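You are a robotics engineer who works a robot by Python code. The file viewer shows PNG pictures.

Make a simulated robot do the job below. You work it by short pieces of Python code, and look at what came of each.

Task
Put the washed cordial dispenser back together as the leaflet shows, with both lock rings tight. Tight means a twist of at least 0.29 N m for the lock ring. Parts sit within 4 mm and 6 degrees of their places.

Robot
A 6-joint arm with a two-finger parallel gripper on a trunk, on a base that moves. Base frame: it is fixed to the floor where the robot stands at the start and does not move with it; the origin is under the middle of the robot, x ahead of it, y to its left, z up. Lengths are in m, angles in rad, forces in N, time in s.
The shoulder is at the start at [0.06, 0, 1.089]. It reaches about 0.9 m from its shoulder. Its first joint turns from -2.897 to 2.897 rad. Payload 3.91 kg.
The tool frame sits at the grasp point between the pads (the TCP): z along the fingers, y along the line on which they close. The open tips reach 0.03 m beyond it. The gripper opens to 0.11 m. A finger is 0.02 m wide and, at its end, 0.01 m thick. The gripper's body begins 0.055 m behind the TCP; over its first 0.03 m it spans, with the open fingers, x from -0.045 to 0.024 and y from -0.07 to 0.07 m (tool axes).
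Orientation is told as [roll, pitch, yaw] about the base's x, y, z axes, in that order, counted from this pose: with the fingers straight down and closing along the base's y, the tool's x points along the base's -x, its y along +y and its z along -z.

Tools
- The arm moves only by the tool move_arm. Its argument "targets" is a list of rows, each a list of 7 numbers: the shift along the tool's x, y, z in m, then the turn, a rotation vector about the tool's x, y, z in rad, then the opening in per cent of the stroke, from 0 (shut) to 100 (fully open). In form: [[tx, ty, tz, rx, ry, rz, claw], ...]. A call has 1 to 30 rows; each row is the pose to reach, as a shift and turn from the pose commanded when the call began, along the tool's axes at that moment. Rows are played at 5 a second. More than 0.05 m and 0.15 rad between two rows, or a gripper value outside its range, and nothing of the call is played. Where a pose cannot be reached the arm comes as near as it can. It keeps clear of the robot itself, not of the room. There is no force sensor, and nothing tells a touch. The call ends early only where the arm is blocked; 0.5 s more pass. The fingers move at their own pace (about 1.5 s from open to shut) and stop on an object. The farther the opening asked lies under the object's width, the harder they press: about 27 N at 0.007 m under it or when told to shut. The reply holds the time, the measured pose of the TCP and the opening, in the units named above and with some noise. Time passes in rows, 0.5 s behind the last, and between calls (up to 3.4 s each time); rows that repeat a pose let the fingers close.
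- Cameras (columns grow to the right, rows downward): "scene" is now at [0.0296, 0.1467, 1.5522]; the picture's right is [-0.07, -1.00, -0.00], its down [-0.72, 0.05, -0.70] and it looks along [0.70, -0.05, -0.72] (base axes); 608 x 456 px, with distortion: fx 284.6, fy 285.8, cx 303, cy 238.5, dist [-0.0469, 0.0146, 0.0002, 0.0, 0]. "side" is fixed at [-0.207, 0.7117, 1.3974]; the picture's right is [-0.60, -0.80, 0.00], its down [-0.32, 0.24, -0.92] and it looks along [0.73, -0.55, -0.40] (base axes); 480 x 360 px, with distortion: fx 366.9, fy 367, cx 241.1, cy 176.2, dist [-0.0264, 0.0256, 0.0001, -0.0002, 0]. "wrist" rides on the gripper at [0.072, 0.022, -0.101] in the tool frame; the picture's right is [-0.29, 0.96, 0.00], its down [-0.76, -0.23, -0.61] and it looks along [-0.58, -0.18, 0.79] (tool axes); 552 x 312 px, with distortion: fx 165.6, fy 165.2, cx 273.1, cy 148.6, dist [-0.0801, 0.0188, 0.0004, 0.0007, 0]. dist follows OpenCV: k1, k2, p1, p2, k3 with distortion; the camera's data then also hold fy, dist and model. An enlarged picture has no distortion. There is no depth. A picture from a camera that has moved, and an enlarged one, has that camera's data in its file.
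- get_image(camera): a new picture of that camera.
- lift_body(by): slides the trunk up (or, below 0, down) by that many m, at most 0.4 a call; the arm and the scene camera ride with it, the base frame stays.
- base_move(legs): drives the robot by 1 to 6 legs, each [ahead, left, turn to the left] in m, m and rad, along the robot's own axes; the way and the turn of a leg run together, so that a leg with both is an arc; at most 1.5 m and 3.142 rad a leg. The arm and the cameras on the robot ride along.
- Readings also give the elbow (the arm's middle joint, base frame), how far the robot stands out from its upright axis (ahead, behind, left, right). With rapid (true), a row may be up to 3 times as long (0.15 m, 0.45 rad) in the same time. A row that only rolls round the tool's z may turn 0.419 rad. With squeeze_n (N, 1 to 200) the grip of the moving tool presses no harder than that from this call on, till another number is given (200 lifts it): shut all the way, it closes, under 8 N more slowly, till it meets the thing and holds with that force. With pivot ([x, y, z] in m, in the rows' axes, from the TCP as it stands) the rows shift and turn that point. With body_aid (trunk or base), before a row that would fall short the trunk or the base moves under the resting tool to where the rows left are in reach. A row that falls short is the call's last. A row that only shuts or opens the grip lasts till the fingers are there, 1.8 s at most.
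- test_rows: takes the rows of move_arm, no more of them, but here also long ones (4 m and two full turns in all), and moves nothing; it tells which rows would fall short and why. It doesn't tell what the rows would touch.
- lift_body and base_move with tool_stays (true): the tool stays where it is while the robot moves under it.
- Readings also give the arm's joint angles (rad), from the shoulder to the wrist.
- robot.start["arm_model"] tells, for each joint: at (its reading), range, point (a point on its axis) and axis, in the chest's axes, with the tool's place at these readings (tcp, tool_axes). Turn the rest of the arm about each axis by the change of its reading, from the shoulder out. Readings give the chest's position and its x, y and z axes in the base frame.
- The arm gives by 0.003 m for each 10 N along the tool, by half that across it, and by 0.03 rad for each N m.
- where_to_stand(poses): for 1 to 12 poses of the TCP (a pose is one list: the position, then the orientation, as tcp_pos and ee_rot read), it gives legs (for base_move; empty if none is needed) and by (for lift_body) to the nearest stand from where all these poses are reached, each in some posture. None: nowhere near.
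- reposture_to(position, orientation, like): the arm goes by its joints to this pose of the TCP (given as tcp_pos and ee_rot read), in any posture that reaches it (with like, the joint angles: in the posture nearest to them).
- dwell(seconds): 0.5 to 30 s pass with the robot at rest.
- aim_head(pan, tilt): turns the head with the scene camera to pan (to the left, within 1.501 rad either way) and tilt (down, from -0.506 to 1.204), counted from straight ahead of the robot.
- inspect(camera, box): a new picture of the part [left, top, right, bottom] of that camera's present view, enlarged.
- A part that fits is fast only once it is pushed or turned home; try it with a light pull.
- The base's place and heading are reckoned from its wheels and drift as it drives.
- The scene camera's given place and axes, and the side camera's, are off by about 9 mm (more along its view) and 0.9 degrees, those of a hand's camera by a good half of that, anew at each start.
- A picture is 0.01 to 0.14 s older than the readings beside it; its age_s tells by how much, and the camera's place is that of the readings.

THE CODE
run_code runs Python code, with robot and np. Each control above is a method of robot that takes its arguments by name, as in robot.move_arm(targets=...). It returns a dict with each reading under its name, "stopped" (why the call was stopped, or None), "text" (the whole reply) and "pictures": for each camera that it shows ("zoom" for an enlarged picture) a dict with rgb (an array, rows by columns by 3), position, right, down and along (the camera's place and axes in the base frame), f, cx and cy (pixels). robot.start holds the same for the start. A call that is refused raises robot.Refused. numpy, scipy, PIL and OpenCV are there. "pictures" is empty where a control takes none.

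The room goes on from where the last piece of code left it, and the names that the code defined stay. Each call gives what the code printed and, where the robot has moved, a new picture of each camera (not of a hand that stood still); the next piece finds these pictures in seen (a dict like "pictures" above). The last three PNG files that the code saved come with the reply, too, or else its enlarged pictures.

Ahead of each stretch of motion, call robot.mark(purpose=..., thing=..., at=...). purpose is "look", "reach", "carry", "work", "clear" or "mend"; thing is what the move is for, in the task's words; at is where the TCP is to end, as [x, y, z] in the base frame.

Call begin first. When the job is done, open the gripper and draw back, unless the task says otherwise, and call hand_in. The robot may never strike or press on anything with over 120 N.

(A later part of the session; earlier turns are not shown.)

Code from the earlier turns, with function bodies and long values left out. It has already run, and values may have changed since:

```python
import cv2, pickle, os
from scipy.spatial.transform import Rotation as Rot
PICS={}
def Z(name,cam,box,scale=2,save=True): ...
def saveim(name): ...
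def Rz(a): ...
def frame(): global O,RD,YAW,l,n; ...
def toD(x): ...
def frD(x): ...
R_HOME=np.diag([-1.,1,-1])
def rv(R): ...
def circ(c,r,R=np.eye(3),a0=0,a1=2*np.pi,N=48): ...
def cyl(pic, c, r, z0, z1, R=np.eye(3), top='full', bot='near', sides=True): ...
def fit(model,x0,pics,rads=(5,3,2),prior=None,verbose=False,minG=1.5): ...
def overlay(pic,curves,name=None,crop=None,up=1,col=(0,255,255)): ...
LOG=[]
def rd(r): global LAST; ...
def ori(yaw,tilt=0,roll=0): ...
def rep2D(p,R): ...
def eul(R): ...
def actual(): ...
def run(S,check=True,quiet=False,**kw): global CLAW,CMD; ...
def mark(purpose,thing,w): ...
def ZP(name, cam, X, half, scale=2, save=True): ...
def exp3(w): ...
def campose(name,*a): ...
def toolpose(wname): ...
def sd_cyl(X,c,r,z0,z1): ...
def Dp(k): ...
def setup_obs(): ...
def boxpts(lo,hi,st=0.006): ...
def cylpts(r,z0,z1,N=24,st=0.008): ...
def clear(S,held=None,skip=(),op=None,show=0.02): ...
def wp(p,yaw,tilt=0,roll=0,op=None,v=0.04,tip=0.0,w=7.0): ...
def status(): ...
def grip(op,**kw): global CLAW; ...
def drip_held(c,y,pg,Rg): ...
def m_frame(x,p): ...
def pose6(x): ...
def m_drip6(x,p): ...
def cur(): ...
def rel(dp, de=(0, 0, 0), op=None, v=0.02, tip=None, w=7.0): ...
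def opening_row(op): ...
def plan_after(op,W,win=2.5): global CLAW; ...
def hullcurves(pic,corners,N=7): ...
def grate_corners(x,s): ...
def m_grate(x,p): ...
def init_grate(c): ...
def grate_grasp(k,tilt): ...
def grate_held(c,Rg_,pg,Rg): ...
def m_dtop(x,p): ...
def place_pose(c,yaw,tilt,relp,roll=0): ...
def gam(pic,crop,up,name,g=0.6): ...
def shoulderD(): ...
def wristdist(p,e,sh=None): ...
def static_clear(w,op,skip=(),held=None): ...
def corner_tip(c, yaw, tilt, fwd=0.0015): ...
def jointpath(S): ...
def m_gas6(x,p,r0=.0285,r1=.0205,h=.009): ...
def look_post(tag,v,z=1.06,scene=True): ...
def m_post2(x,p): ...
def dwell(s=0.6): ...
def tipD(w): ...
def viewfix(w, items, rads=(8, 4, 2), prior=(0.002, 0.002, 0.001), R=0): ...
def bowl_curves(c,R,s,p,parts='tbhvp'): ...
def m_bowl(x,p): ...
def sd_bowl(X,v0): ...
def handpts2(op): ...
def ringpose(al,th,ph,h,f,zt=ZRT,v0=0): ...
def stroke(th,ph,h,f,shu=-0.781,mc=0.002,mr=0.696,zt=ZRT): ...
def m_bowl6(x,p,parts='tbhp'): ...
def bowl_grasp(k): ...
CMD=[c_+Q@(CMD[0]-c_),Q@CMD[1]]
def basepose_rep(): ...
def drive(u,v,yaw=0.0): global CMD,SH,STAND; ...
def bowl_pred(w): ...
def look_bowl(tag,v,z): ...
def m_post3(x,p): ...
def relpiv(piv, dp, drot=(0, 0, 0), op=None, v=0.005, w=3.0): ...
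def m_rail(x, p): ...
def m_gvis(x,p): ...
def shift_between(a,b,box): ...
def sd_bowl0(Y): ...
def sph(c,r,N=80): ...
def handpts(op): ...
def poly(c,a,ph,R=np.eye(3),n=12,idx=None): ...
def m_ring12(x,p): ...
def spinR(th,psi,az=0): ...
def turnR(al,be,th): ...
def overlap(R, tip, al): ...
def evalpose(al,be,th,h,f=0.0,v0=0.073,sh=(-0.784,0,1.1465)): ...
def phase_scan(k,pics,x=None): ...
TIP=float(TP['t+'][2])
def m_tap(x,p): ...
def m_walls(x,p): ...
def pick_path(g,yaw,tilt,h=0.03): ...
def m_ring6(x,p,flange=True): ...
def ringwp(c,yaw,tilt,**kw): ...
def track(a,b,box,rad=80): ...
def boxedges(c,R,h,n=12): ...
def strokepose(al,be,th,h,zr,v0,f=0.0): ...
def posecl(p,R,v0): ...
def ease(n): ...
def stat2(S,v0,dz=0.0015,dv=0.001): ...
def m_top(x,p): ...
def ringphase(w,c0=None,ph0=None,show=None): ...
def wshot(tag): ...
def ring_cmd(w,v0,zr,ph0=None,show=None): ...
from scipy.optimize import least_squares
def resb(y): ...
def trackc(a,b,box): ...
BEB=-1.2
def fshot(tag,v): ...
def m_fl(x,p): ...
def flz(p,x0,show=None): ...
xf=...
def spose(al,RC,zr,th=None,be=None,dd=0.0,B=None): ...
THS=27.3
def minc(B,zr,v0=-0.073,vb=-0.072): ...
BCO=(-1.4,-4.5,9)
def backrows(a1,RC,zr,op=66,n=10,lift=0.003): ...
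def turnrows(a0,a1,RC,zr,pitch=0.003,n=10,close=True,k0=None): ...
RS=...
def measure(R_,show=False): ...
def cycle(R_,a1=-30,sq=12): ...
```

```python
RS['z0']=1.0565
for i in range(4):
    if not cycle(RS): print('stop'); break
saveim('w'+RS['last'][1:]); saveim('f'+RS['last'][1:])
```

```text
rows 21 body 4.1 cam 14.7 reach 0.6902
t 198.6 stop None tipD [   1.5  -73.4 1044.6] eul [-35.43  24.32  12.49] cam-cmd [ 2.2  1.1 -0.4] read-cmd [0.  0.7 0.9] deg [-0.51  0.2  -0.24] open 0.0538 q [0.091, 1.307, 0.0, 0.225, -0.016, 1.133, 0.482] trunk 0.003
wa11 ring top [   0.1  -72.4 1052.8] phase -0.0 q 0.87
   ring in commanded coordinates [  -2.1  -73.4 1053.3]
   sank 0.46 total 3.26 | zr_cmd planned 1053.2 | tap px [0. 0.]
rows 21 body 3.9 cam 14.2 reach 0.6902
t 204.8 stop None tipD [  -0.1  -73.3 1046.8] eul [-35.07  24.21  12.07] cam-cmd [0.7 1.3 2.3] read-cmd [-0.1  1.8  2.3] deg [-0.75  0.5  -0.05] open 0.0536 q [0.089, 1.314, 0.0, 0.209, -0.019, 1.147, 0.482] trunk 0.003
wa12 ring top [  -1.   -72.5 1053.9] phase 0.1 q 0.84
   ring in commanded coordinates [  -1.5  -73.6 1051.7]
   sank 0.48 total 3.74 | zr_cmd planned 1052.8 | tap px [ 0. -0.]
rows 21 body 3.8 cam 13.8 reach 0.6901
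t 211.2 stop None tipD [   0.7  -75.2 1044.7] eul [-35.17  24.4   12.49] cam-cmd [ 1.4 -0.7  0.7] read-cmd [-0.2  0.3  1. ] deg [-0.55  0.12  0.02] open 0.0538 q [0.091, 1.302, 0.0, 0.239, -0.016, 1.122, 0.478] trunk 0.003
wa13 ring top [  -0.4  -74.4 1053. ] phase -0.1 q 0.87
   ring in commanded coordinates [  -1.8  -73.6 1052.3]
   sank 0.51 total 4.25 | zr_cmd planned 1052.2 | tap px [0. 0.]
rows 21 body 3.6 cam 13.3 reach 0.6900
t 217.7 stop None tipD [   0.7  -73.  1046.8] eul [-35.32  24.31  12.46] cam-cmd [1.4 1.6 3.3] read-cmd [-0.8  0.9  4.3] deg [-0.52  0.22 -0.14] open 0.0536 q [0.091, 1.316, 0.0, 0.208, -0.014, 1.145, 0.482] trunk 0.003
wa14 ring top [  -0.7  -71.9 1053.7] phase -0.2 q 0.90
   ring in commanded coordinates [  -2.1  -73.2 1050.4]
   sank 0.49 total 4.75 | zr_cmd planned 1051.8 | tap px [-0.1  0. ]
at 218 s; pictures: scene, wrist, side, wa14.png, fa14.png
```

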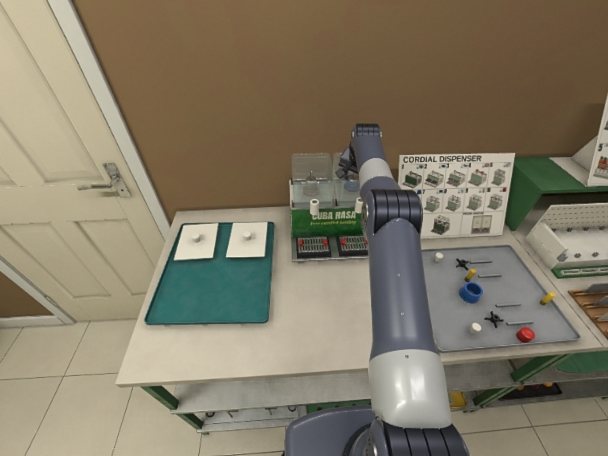

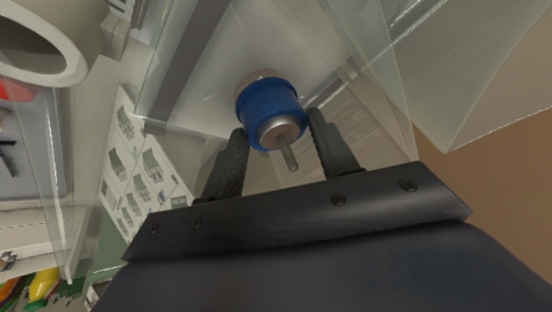

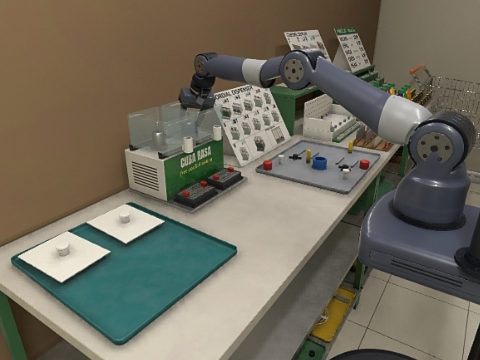

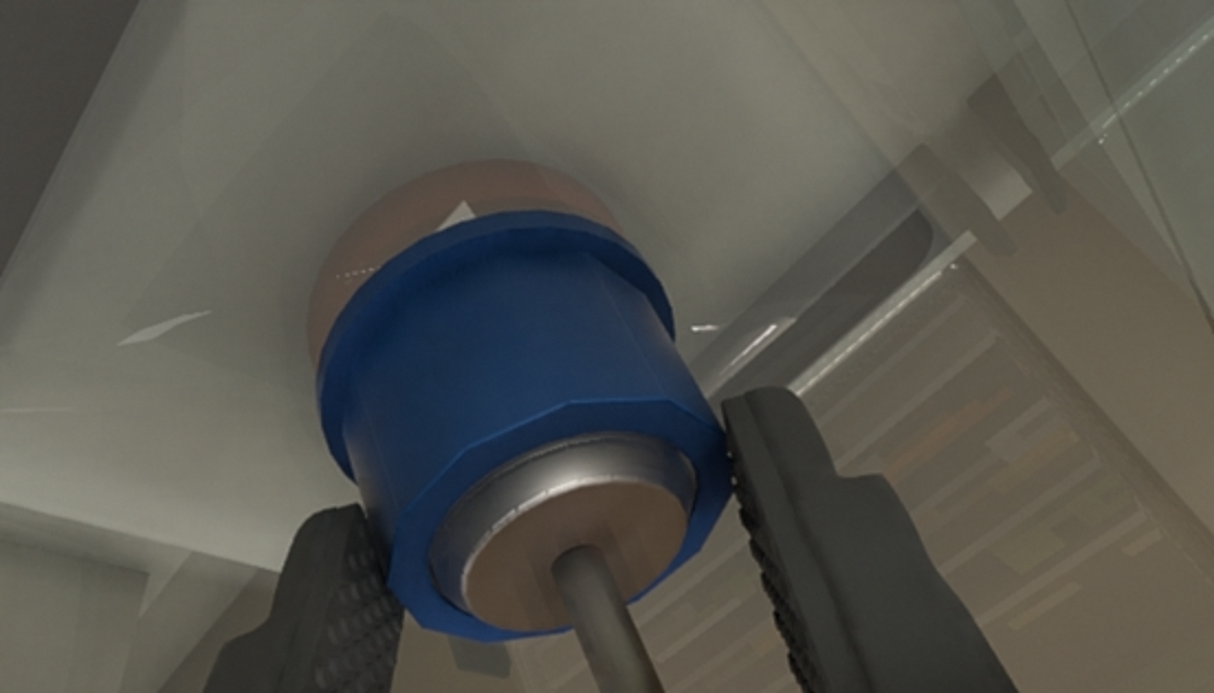

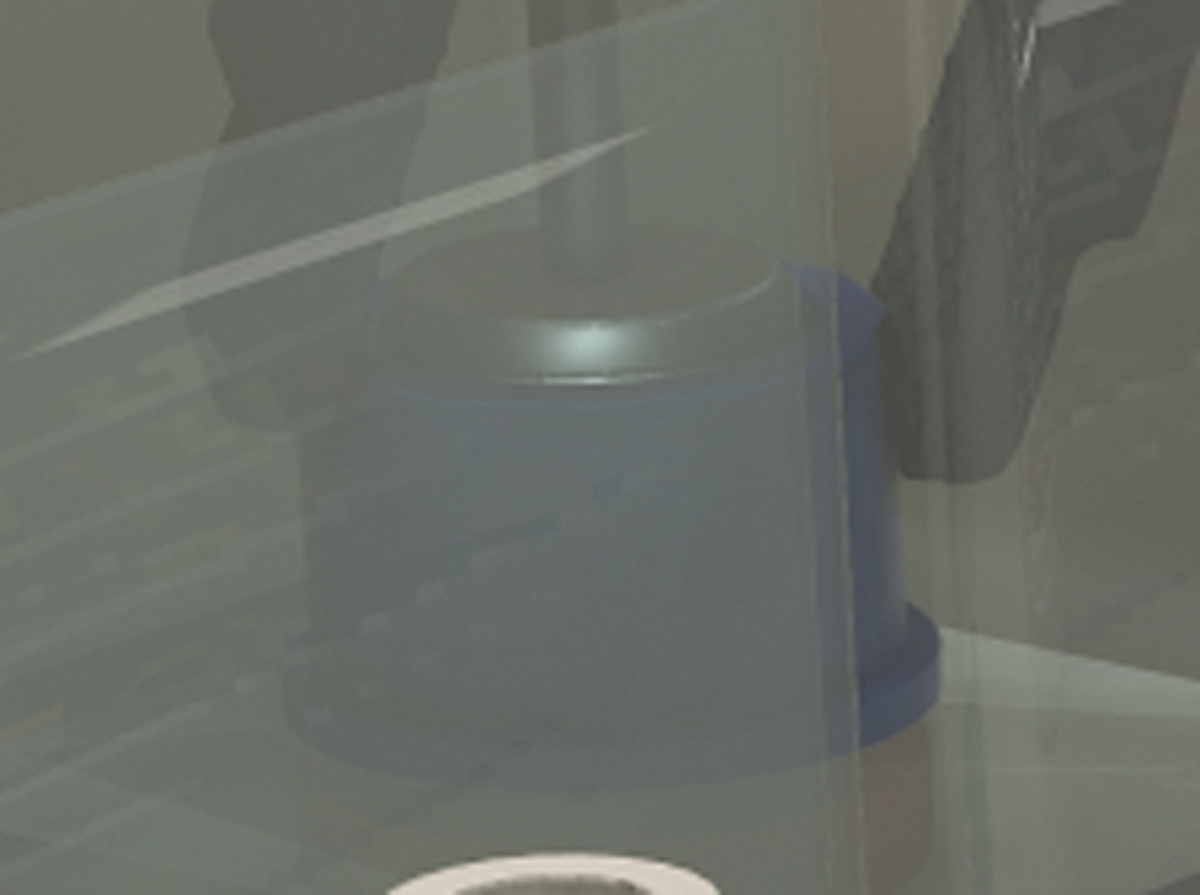

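```python
for i in range(3):
    if not cycle(RS): print('stop'); break
saveim('w'+RS['last'][1:]); saveim('f'+RS['last'][1:])
```

```text
rows 21 body 3.4 cam 12.9 reach 0.6899
t 224.0 stop None tipD [   2.2  -75.3 1043.6] eul [-35.41  24.38  12.17] cam-cmd [ 3.  -0.6  0.6] read-cmd [ 0.8 -0.2  1.7] deg [-0.78  0.32 -0.35] open 0.0534 q [0.091, 1.316, 0.0, 0.211, -0.023, 1.14, 0.485] trunk 0.003
wa15 ring top [  -0.3  -73.8 1051.5] phase -0.7 q 0.90
   ring in commanded coordinates [  -3.1  -72.9 1051. ]
   sank 0.48 total 5.23 | zr_cmd planned 1051.3 | tap px [ 0. -0.]
rows 21 body 3.0 cam 12.4 reach 0.6899
t 230.2 stop None tipD [   1.4  -73.9 1045. ] eul [-35.26  24.69  12.21] cam-cmd [2.  0.9 2.4] read-cmd [1.  0.1 2.4] deg [-0.93  0.04 -0.18] open 0.0532 q [0.089, 1.309, 0.0, 0.229, -0.023, 1.126, 0.483] trunk 0.003
wa16 ring top [  -0.7  -72.5 1052.1] phase 0.0 q 0.90
   ring in commanded coordinates [  -2.7  -73.  1049.7]
   sank 0.50 total 5.73 | zr_cmd planned 1050.8 | tap px [-0.  0.]
rows 21 body 2.5 cam 12.0 reach 0.6898
t 236.5 stop None tipD [   0.8  -77.  1051.2] eul [-35.63  24.82  13.24] cam-cmd [ 1.2 -2.5  9. ] read-cmd [-0.1 -2.3  7.6] deg [-0.23 -0.61 -0.13] open 0.0461 q [0.098, 1.295, 0.0, 0.243, -0.005, 1.117, 0.475] trunk 0.003
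wa17 ring top [  -1.2  -72.8 1052.4] phase -5.9 q 0.88
   ring in commanded coordinates [  -1.2  -69.7 1043.3]
   sank 0.24 total 5.97 | zr_cmd planned 1050.5 | tap px [ 0. -0.]
stop
at 237 s; pictures: scene, wrist, side, wa17.png, fa17.png
```

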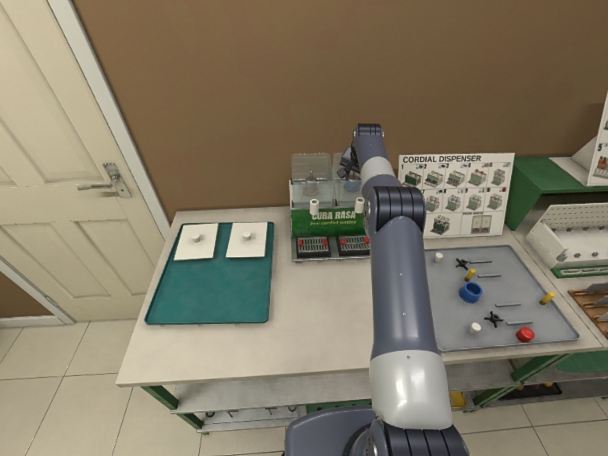

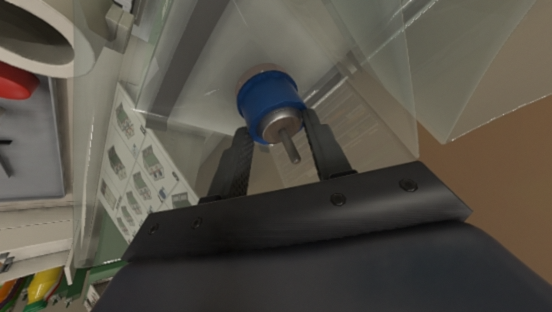

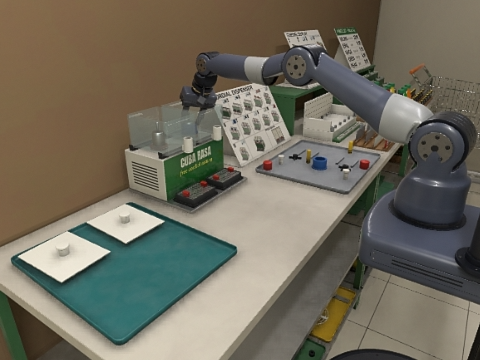

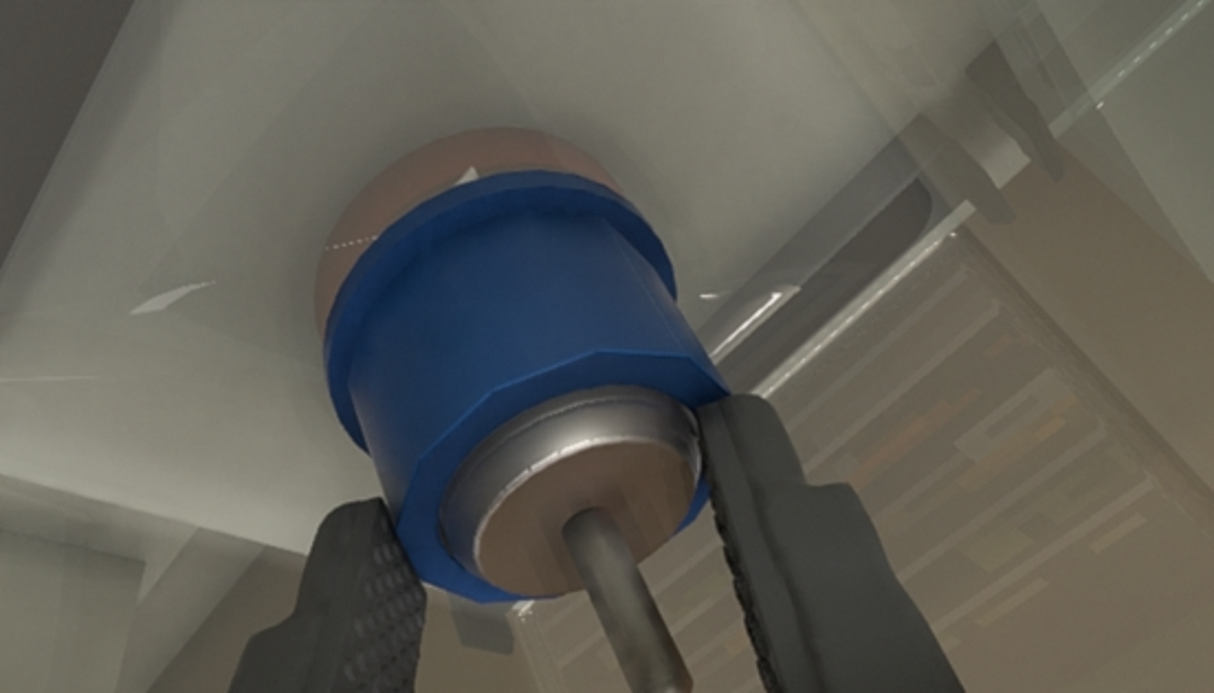

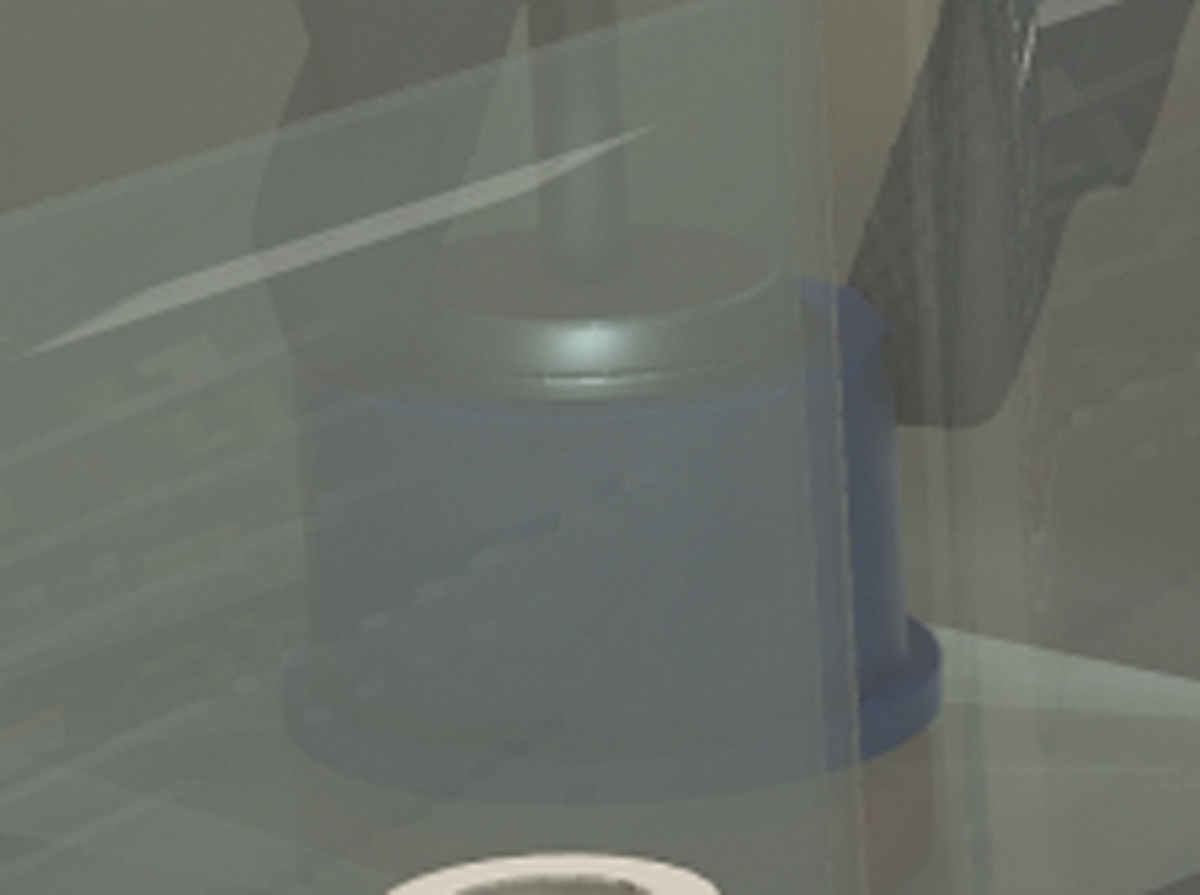

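```python
zr=1.051
for dd in (0.003,0.005):
  for al in (-6,-9,-12):
    r=[(round(posecl(k[:3],ori(*k[3:]),-0.072)[0]*1e3,1),be) for be in np.arange(-4,6,1.) for k in [spose(al,[0,-0.073],zr,be=be,dd=dd)]]; print(dd,al,sorted(r)[-3:])
print([ (l['time_s'],l['opening']) for l in LOG[-6:]])
```

```text
0.003 -6 [(np.float64(4.2), np.float64(-1.0)), (np.float64(4.6), np.float64(1.0)), (np.float64(4.9), np.float64(0.0))]
0.003 -9 [(np.float64(3.3), np.float64(-1.0)), (np.float64(4.0), np.float64(0.0)), (np.float64(4.1), np.float64(1.0))]
0.003 -12 [(np.float64(2.6), np.float64(-1.0)), (np.float64(3.2), np.float64(0.0)), (np.float64(3.3), np.float64(1.0))]
0.005 -6 [(np.float64(4.0), np.float64(1.0)), (np.float64(4.2), np.float64(-1.0)), (np.float64(4.8), np.float64(0.0))]
0.005 -9 [(np.float64(3.3), np.float64(-1.0)), (np.float64(3.3), np.float64(1.0)), (np.float64(4.0), np.float64(0.0))]
0.005 -12 [(np.float64(2.4), np.float64(1.0)), (np.float64(2.6), np.float64(-1.0)), (np.float64(3.2), np.float64(0.0))]
[(204.8, 0.0536), (211.2, 0.0538), (217.7, 0.0536), (224.0, 0.0534), (230.2, 0.0532), (236.5, 0.0461)]
at 237 s; pictures: none, as the robot has not moved
```

```python
RC=np.array([-0.0016,-0.0738]); zr=1.0505
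p,e=cur(); k0=np.concatenate([p,e]); up=np.array([0,0,0.006,0,0,0])
S=[(k0+up*0.7,60.),(k0+up,60.),(k0+up,60.)]
kE=spose(-5.5,RC,zr,be=0.3,dd=0.004)
for x in ease(6):
    k=spose(-30+24.5*x,RC,zr,be=-5.9*(1-x)**2+0.3*x,dd=0.004*x**3); k[2]+=0.006*(1-x**2); S.append((k,60.))
stat2(S,-0.072,0.0005,0.001)
mark('work','lock ring',dict(p=kE[:3]))
run(S); wshot('wa18'); c,ph=ring_cmd('wa18',-0.073,1.051); ZP('da18','side',[0,-0.073,1.06],40,2.5,save=False); fshot('fa18',-0.073); print(toD(flz('fa18',RS['xf']))[2]*1e3,toD(RS['xf'])[2]*1e3)
saveim('wa18')
```

```text
rows 9 body 3.2 cam 16.1 reach 0.6894
t 238.9 stop None tipD [  -0.   -74.9 1042.4] eul [-6.78 26.94  2.89] cam-cmd [ 0.9 -1.   0.3] read-cmd [ 0.  -0.8  0.6] deg [-0.39  0.22  0.04] open 0.0658 q [0.11, 1.314, 0.0, 0.222, 0.052, 1.134, -0.014] trunk 0.003
wa18 ring top [  -2.2  -73.9 1050.6] phase -5.3 q 0.74
   ring in commanded coordinates [  -3.   -72.8 1050.4]
1053.4206348261362 1053.410085807449
at 239 s; pictures: scene, wrist, side, wa18.png
```

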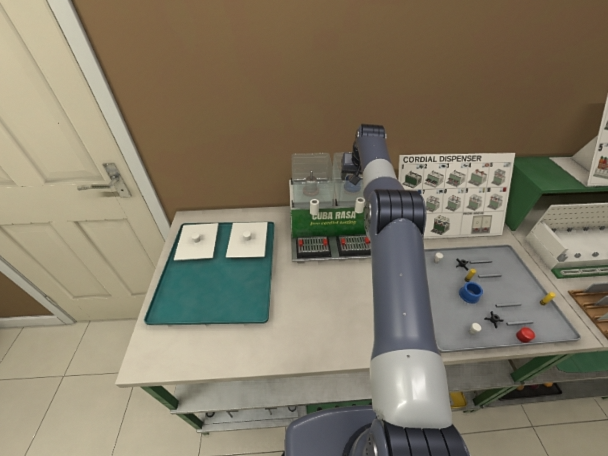

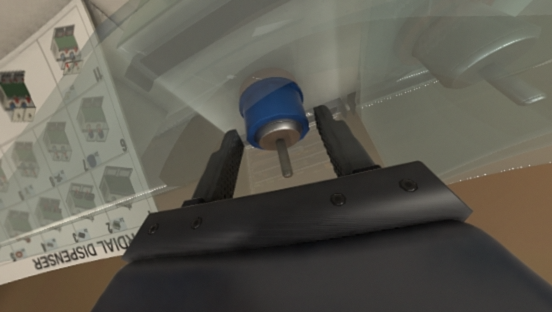

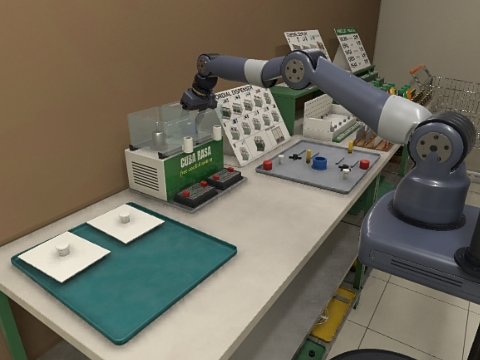

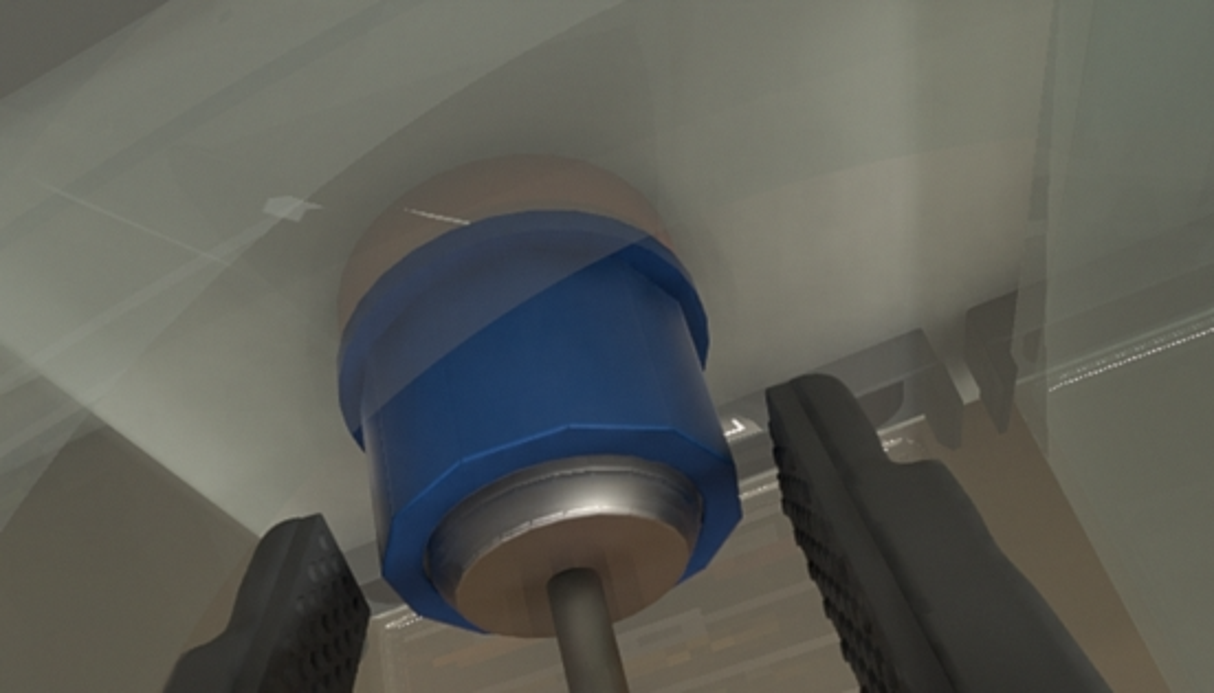

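```python
RC=np.array([-0.0022,-0.0732])
S=opening_row(0)+[(spose(-5.5-6*x,RC,zr,be=0.3,dd=0.004),0.) for x in (0.25,0.5,0.75,1.0)]
stat2(S,-0.072,0.0005,0.0)
run(S,squeeze_n=12); wshot('wa19'); c,ph=ring_cmd('wa19',-0.073,1.051); ZP('da19','side',[0,-0.073,1.06],40,2.5,save=False); fshot('fa19',-0.073); print(toD(flz('fa19',RS['xf']))[2]*1e3,toD(RS['xf'])[2]*1e3, track('da18','da19',RS['tapbox'],20))
def hand_al(w):
    R=RD.T@toolpose(w)[1]; y=R[:,1]; return np.degrees(np.arctan2(-y[0],y[1]))
print('hand angle',hand_al('wa18'),hand_al('wa19'))
saveim('wa19')
```

```text
rows 5 body 3.4 cam 18.8 reach 0.6887
t 241.2 stop None tipD [  -1.1  -73.3 1042.7] eul [-13.58  27.01   5.8 ] cam-cmd [0.2 0.2 0.9] read-cmd [-0.1  0.1  2. ] deg [-0.93 -0.27  0.52] open 0.0529 q [0.106, 1.297, 0.0, 0.26, 0.047, 1.105, 0.094] trunk 0.003
wa19 ring top [  -1.9  -73.1 1051.7] phase -8.6 q 0.73
   ring in commanded coordinates [  -2.1  -73.1 1050.8]
1053.4135783911745 1053.410085807449 [0.0007 0.0638]
hand angle -5.469932393713748 -10.939021215394659
at 241 s; pictures: scene, wrist, side, wa19.png
```

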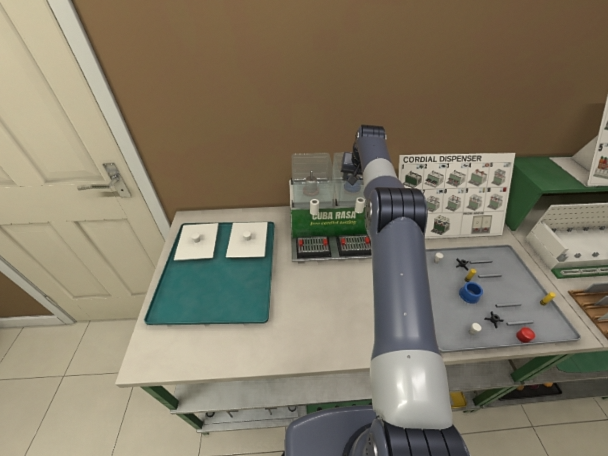

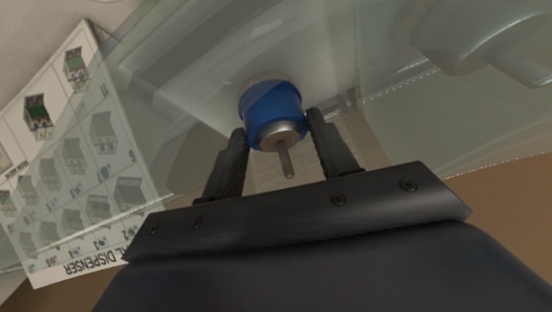

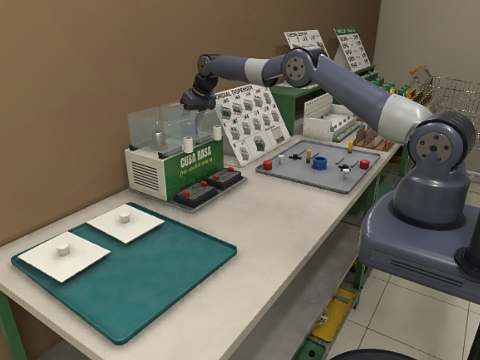

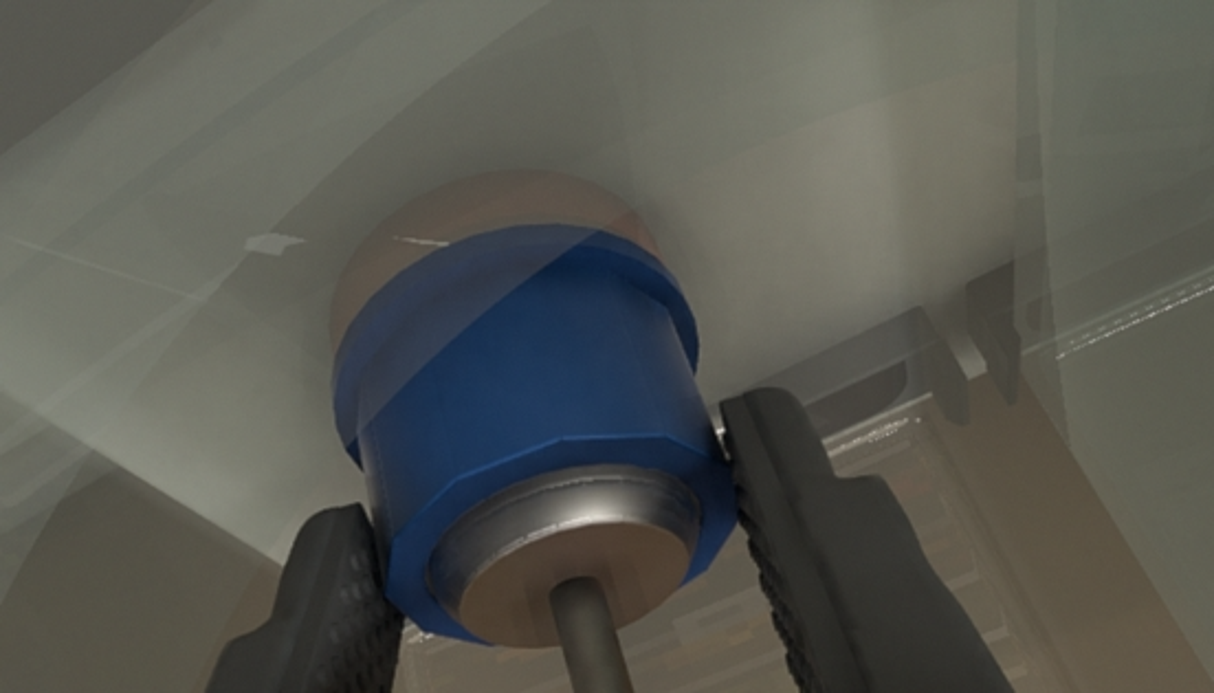

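```python
Z('wb0','wrist',[0,0,552,312],1,save=False); q0=np.array(LAST['joint angles'])
mark('clear','lock ring',rel([0,0,0]))
grip(66)
Z('wb1','wrist',[0,0,552,312],1,save=False); wshot('wa20'); c,ph=ring_cmd('wa20',-0.073,1.051); ZP('da20','side',[0,-0.073,1.06],40,2.5,save=False)
print('dq',np.array(LAST['joint angles'])-q0,'hand angle',hand_al('wa20'))
print('camera box px',track('da19','da20',[800,170,1060,330],20),'body px',track('da19','da20',[490,110,680,290],20))
saveim('da19'); saveim('da20'); saveim('wb1')
```

```text
t 241.9 stop None tipD [  -0.8  -74.2 1041.7] eul [-14.65  26.73   6.92] cam-cmd [ 0.5 -1.1 -0. ] read-cmd [-1.2 -0.   1.1] deg [ 0.1  -0.24 -0.05] open 0.0657 q [0.112, 1.293, 0.0, 0.267, 0.061, 1.103, 0.101] trunk 0.003
wa20 ring top [  -0.6  -73.4 1050.9] phase -8.4 q 0.79
   ring in commanded coordinates [  -1.1  -72.3 1050.8]
dq [ 0.006 -0.004  0.     0.007  0.014 -0.002  0.007] hand angle -11.525676673478477
camera box px [-0.9793  0.44  ] body px [-10.038   -3.0554]
at 242 s; pictures: scene, wrist, side, da19.png, da20.png, wb1.png
```

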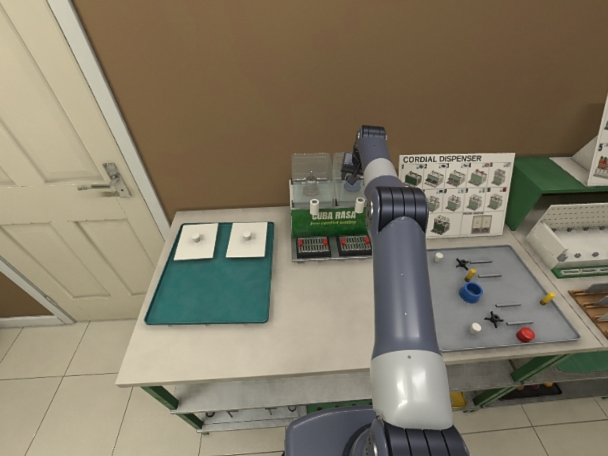

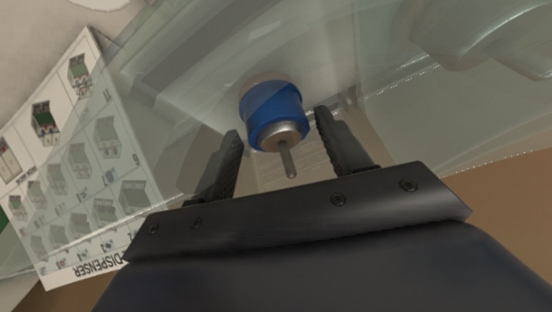

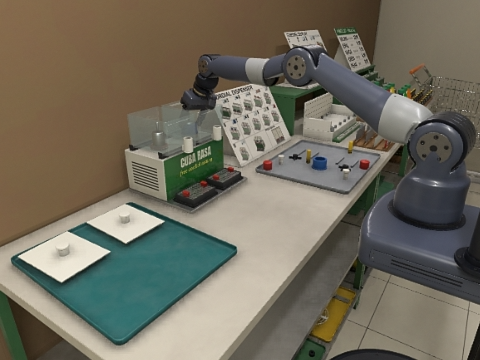

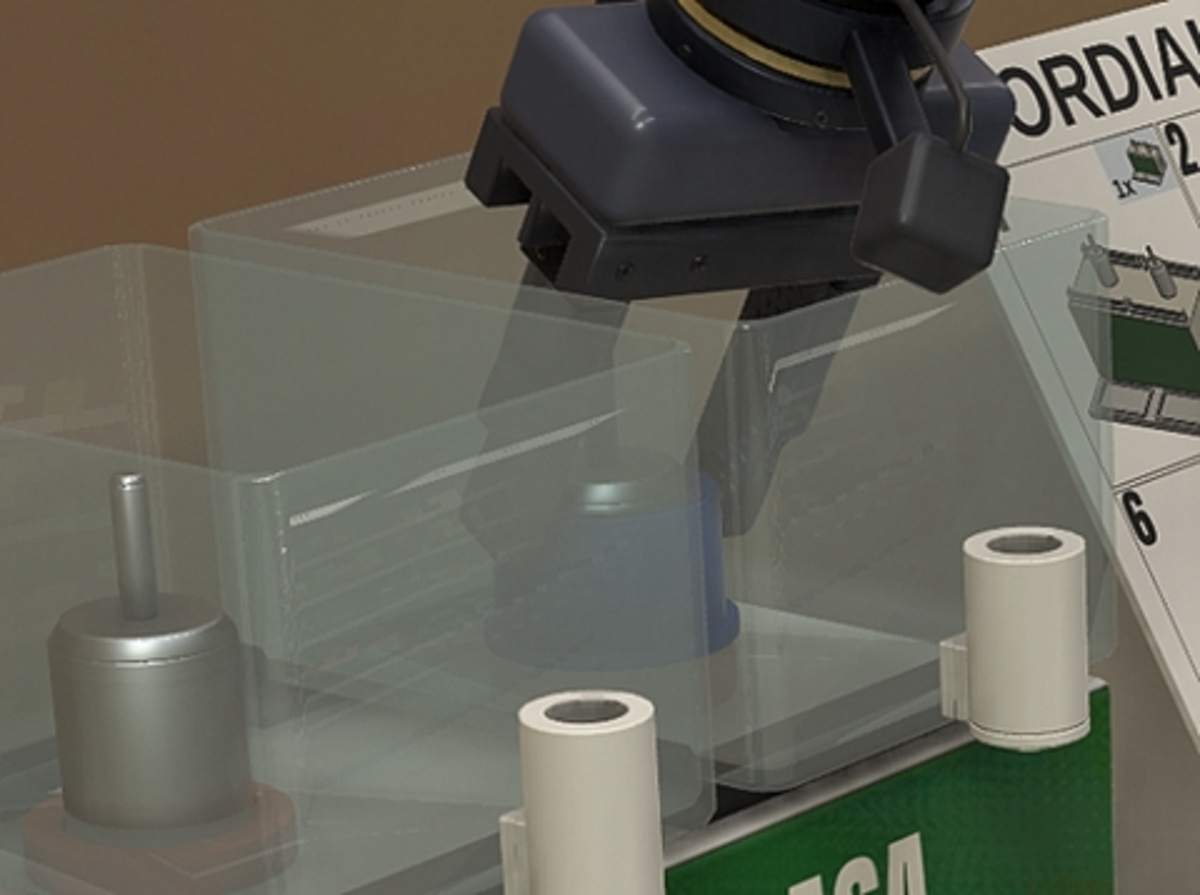

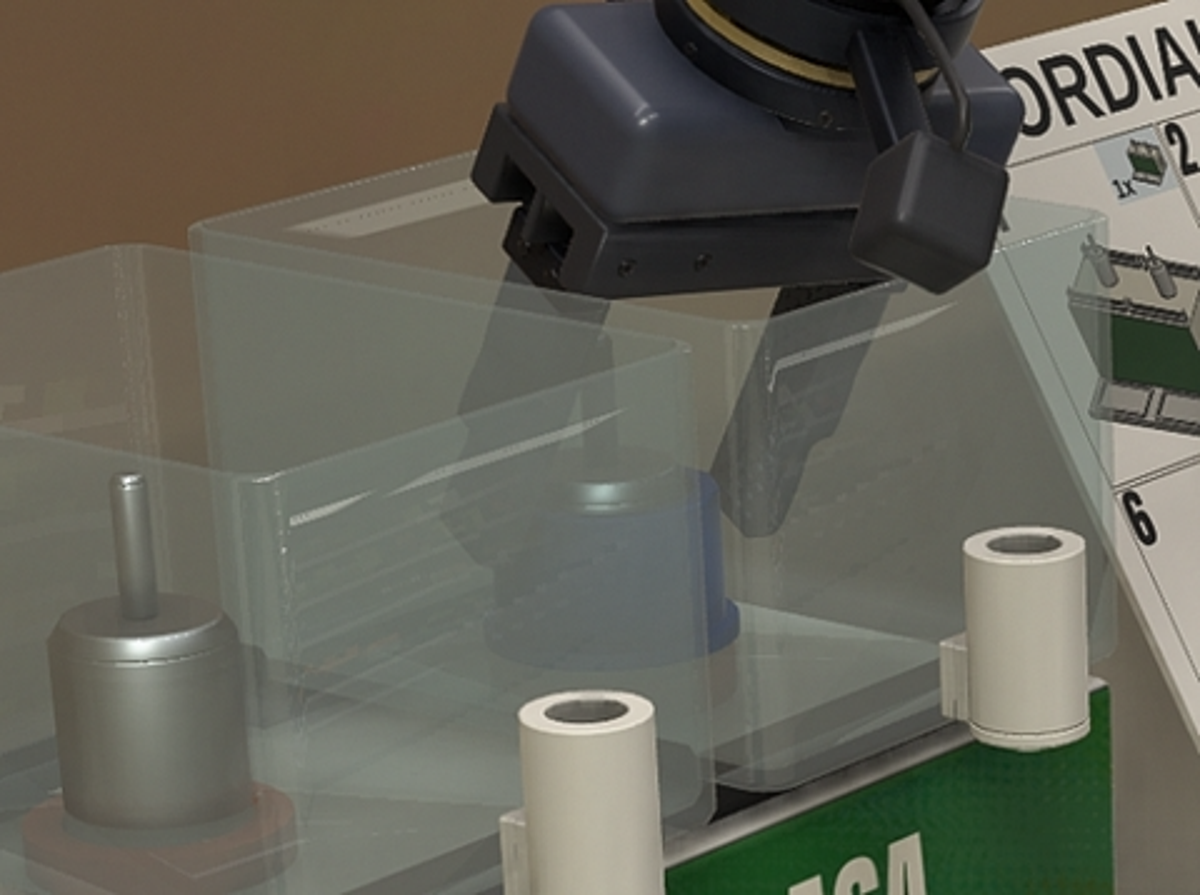

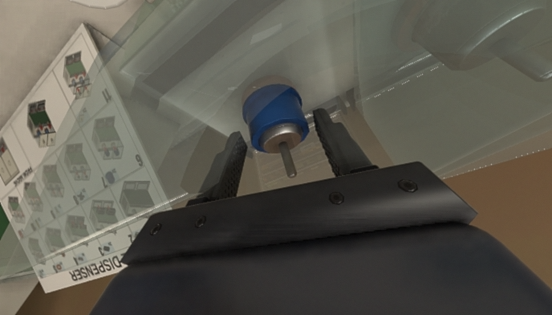

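```python
RC=np.array([-0.0018,-0.0732]); zr=1.0506
kA=spose(-8.4,RC,zr,be=3.0,dd=0.002); piv=np.array([RC[0],RC[1],zr])
def rigid(k,deg):
    Q=Rz(np.radians(deg)); return np.concatenate([piv+Q@(k[:3]-piv),k[3:]+[deg,0,0]])
p,e=cur(); k0=np.concatenate([p,e])
S=[(k0+(kA-k0)*x,60.) for x in (0.5,1.0)]+[(kA,0.)]+[(rigid(kA,-5.5*x),0.) for x in (0.25,0.5,0.75,1.0)]
print([round(posecl(k[:3]+[0,0,0.0005],ori(*k[3:]),-0.072)[0]*1e3,1) for k,cl in S]); stat2(S,-0.072,0.0005,0.0)
mark('work','lock ring',dict(p=S[-1][0][:3]))
run(S,squeeze_n=20); wshot('wa21'); c,ph=ring_cmd('wa21',-0.073,1.051); ZP('da21','side',[0,-0.073,1.06],40,2.5,save=False); fshot('fa21',-0.073)
print(toD(flz('fa21',RS['xf']))[2]*1e3,toD(RS['xf'])[2]*1e3, track('da20','da21',RS['tapbox'],20),'hand angle',hand_al('wa21'))
saveim('wa21')
```

```text
[np.float64(3.2), np.float64(2.8), np.float64(2.8), np.float64(3.7), np.float64(3.8), np.float64(2.7), np.float64(1.5)]
rows 7 body 1.5 cam 18.1 reach 0.6895
t 244.3 stop None tipD [  -1.3  -73.  1044.8] eul [-15.93  26.53   6.12] cam-cmd [-0.3  0.2  0.8] read-cmd [ 0.3 -0.   1.6] deg [-0.33  0.14  0.71] open 0.0525 q [0.103, 1.306, 0.0, 0.234, 0.031, 1.127, 0.143] trunk 0.003
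wa21 ring top [  -1.9  -72.9 1051.7] phase -12.8 q 0.74
   ring in commanded coordinates [  -1.6  -73.2 1051. ]
1053.4003340387785 1053.410085807449 [ 0.086  -0.0681] hand angle -13.192396699685652
at 244 s; pictures: scene, wrist, side, wa21.png
```

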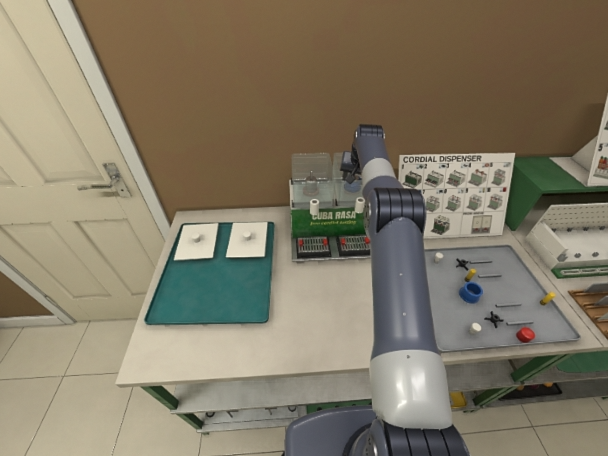

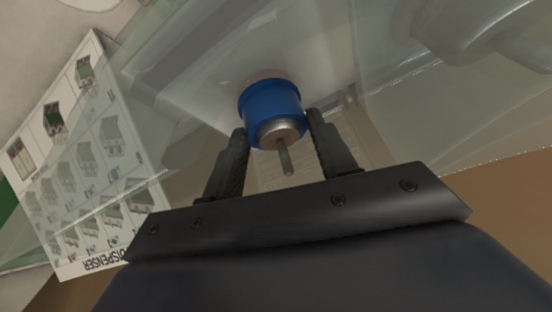

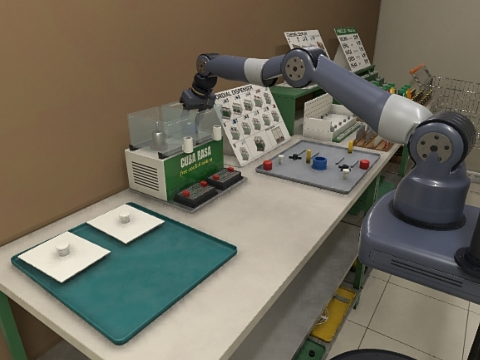

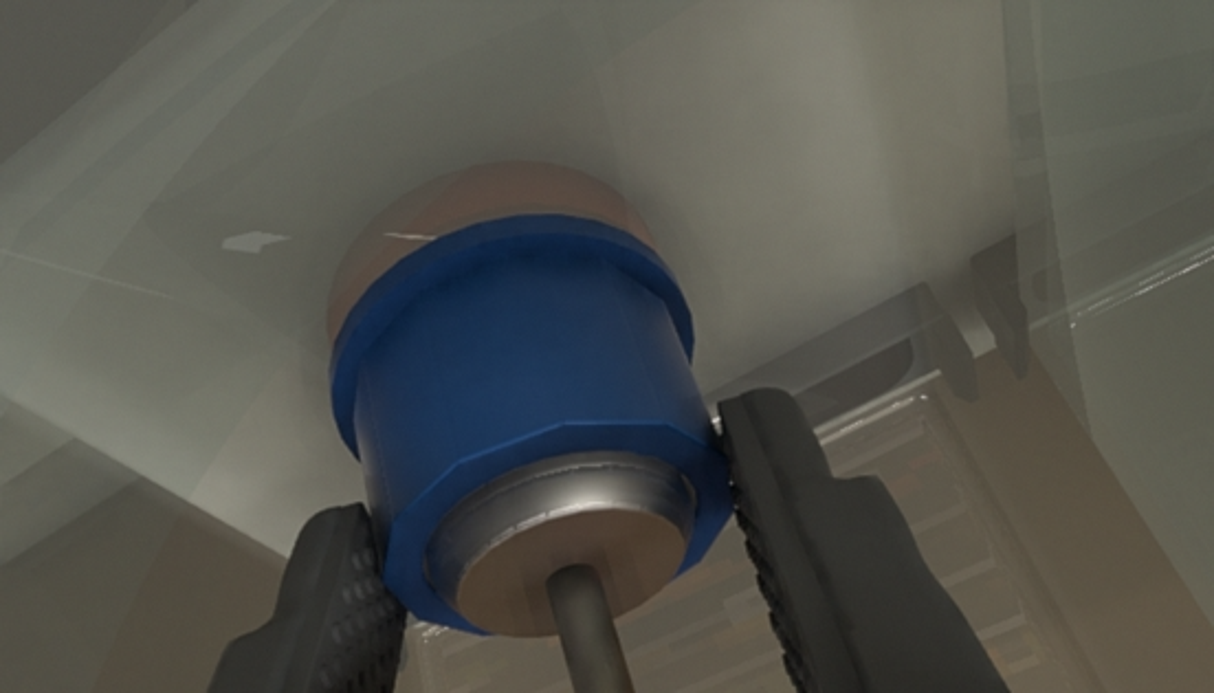

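```python
p,e=cur(); k0=np.concatenate([p,e])
for be in (-3,-2,-1,0,1):
    k=spose(-20,RC,zr,be=be,dd=0.0012); print(be,round(posecl(k[:3]+[0,0,0.0005],ori(*k[3:]),-0.072)[0]*1e3,1))
k1=spose(-20,RC,zr,be=-1.5,dd=0.0012)
S=[(k0+(k1-k0)*x,0.) for x in (0.25,0.5,0.75,1.0)]
print([round(posecl(k[:3]+[0,0,0.0005],ori(*k[3:]),-0.072)[0]*1e3,1) for k,cl in S])
run(S); wshot('wa22'); c,ph=ring_cmd('wa22',-0.073,1.051); ZP('da22','side',[0,-0.073,1.06],40,2.5,save=False); fshot('fa22',-0.073)
print(toD(flz('fa22',RS['xf']))[2]*1e3, track('da21','da22',RS['tapbox'],20),'hand angle',hand_al('wa22'))
saveim('wa22')
```

```text
-3 0.7
-2 1.6
-1 2.4
0 2.2
1 1.3
[np.float64(1.5), np.float64(1.5), np.float64(1.6), np.float64(2.0)]
t 245.7 stop None tipD [   1.2  -74.1 1045.3] eul [-24.64  25.79  10.34] cam-cmd [ 2.1 -0.8  1.8] read-cmd [ 0.9 -0.   3. ] deg [-0.12 -0.35 -0.16] open 0.0531 q [0.105, 1.302, 0.0, 0.241, 0.038, 1.117, 0.276] trunk 0.003
wa22 ring top [  -0.4  -73.2 1051.2] phase -14.4 q 0.84
   ring in commanded coordinates [  -2.6  -72.4 1049.3]
1053.3973492116254 [-0.0256  0.0525] hand angle -20.096445497545147
at 246 s; pictures: scene, wrist, side, wa22.png
```

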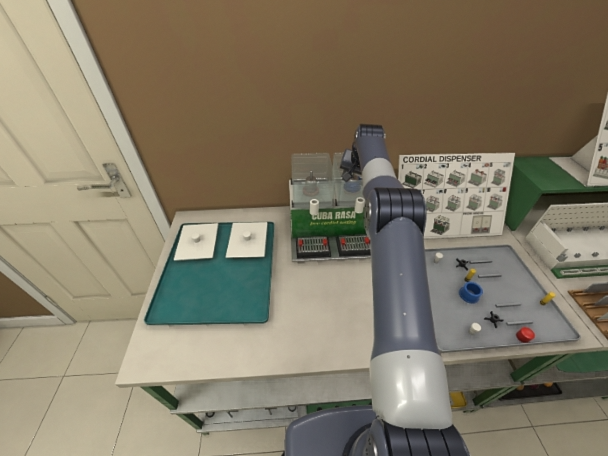

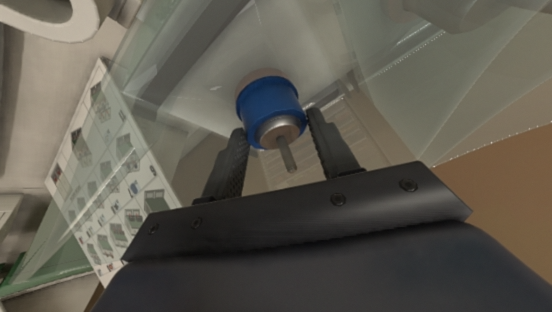

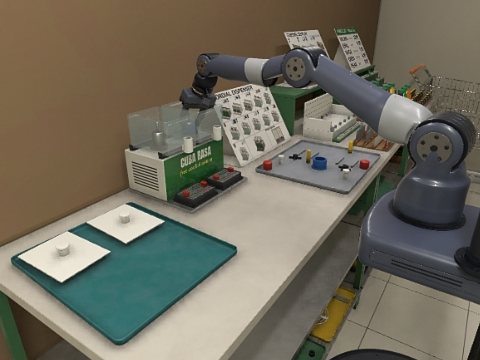

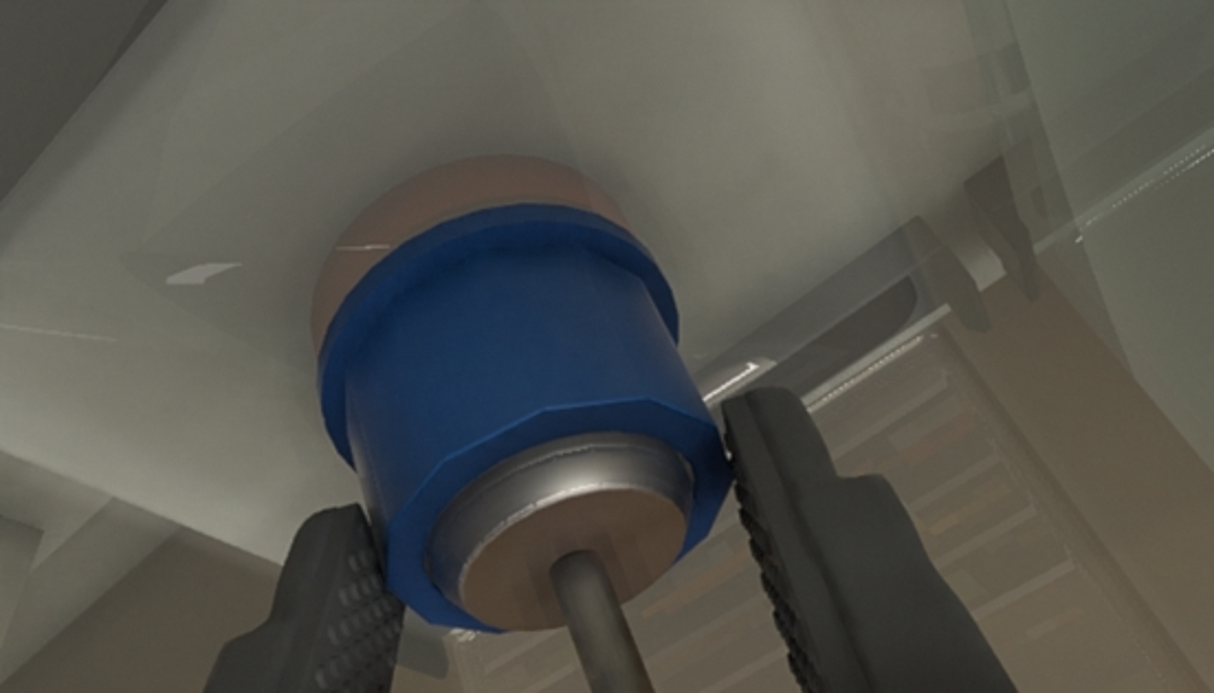

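```python
def roterr():
    pa,Ra=actual(); Rc=rep2D(*CMD)[1]; R1=rep2D(pa,Ra)[1]; e=LAST['ee_rot']; R2=rep2D(pa,Rot.from_euler('xyz',e).as_matrix()@R_HOME)[1]
    return np.round(np.degrees(rv(R1@Rc.T)),2),np.round(np.degrees(rv(R2@Rc.T)),2)
print(roterr())
Z('wb2','wrist',[0,0,552,312],1,save=False); q0=np.array(LAST['joint angles'])
mark('clear','lock ring',rel([0,0,0]))
grip(66); print(roterr())
Z('wb3','wrist',[0,0,552,312],1,save=False); wshot('wa23'); c,ph=ring_cmd('wa23',-0.073,1.051); ZP('da23','side',[0,-0.073,1.06],40,2.5,save=False)
print('dq',np.array(LAST['joint angles'])-q0,'hand angle',hand_al('wa23'))
def rot_between(a,b):
    # pose change of the wrist camera from tracked far features (rotation only, fingers and body masked)
    A=cv2.cvtColor(PICS[a]['rgb'],cv2.COLOR_RGB2GRAY); B=cv2.cvtColor(PICS[b]['rgb'],cv2.COLOR_RGB2GRAY); H,W=A.shape
    m=np.zeros_like(A); m[:,:int(W*0.22)]=255; m[:int(H*0.6),:int(W*0.34)]=255
    p0=cv2.goodFeaturesToTrack(A,300,0.01,8,mask=m); p1,st,er=cv2.calcOpticalFlowPyrLK(A,B,p0,None,winSize=(21,21)); p0=p0[st==1]; p1=p1[st==1]
    q=PICS[a]; f=lambda p:(lambda d:d/np.linalg.norm(d,axis=1)[:,None])(np.c_[(p[:,0]-q['cx'])/q['f'],(p[:,1]-q['cy'])/q['f'],np.ones(len(p))])
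    d0,d1=f(p0),f(p1); s=least_squares(lambda w:(d1@exp3(w).T-d0).ravel(),np.zeros(3),loss='cauchy',f_scale=0.0005)
    return np.round(np.degrees(RD.T@campose(a)[1]@s.x),2),len(p0),np.round(np.median(np.abs(s.fun))*1e3,2)
print(rot_between('wb0','wb1'),rot_between('wb2','wb3'))
saveim('da22'); saveim('da23')
```

```text
(array([-0.12, -0.35, -0.16]), array([-0.05, -0.38, -0.2 ]))
t 246.6 stop None tipD [   0.5  -72.8 1043.2] eul [-24.8   25.62  10.39] cam-cmd [ 1.5  0.5 -0.3] read-cmd [0.2 0.1 0.2] deg [-0.02 -0.21 -0.3 ] open 0.0663 q [0.103, 1.3, 0.0, 0.248, 0.038, 1.112, 0.278] trunk 0.003
(array([-0.02, -0.21, -0.3 ]), array([-0.01, -0.27, -0.25]))
wa23 ring top [  -1.3  -73.4 1050.9] phase -14.6 q 0.78
   ring in commanded coordinates [  -2.8  -73.7 1051.2]
dq [-0.002 -0.002  0.     0.007  0.    -0.005  0.002] hand angle -20.26992664351467
(array([ 0.93, -0.09, -1.34]), 134, np.float64(0.36)) (array([0.23, 0.09, 0.02]), 139, np.float64(1.05))
at 247 s; pictures: scene, wrist, side, da22.png, da23.png
```

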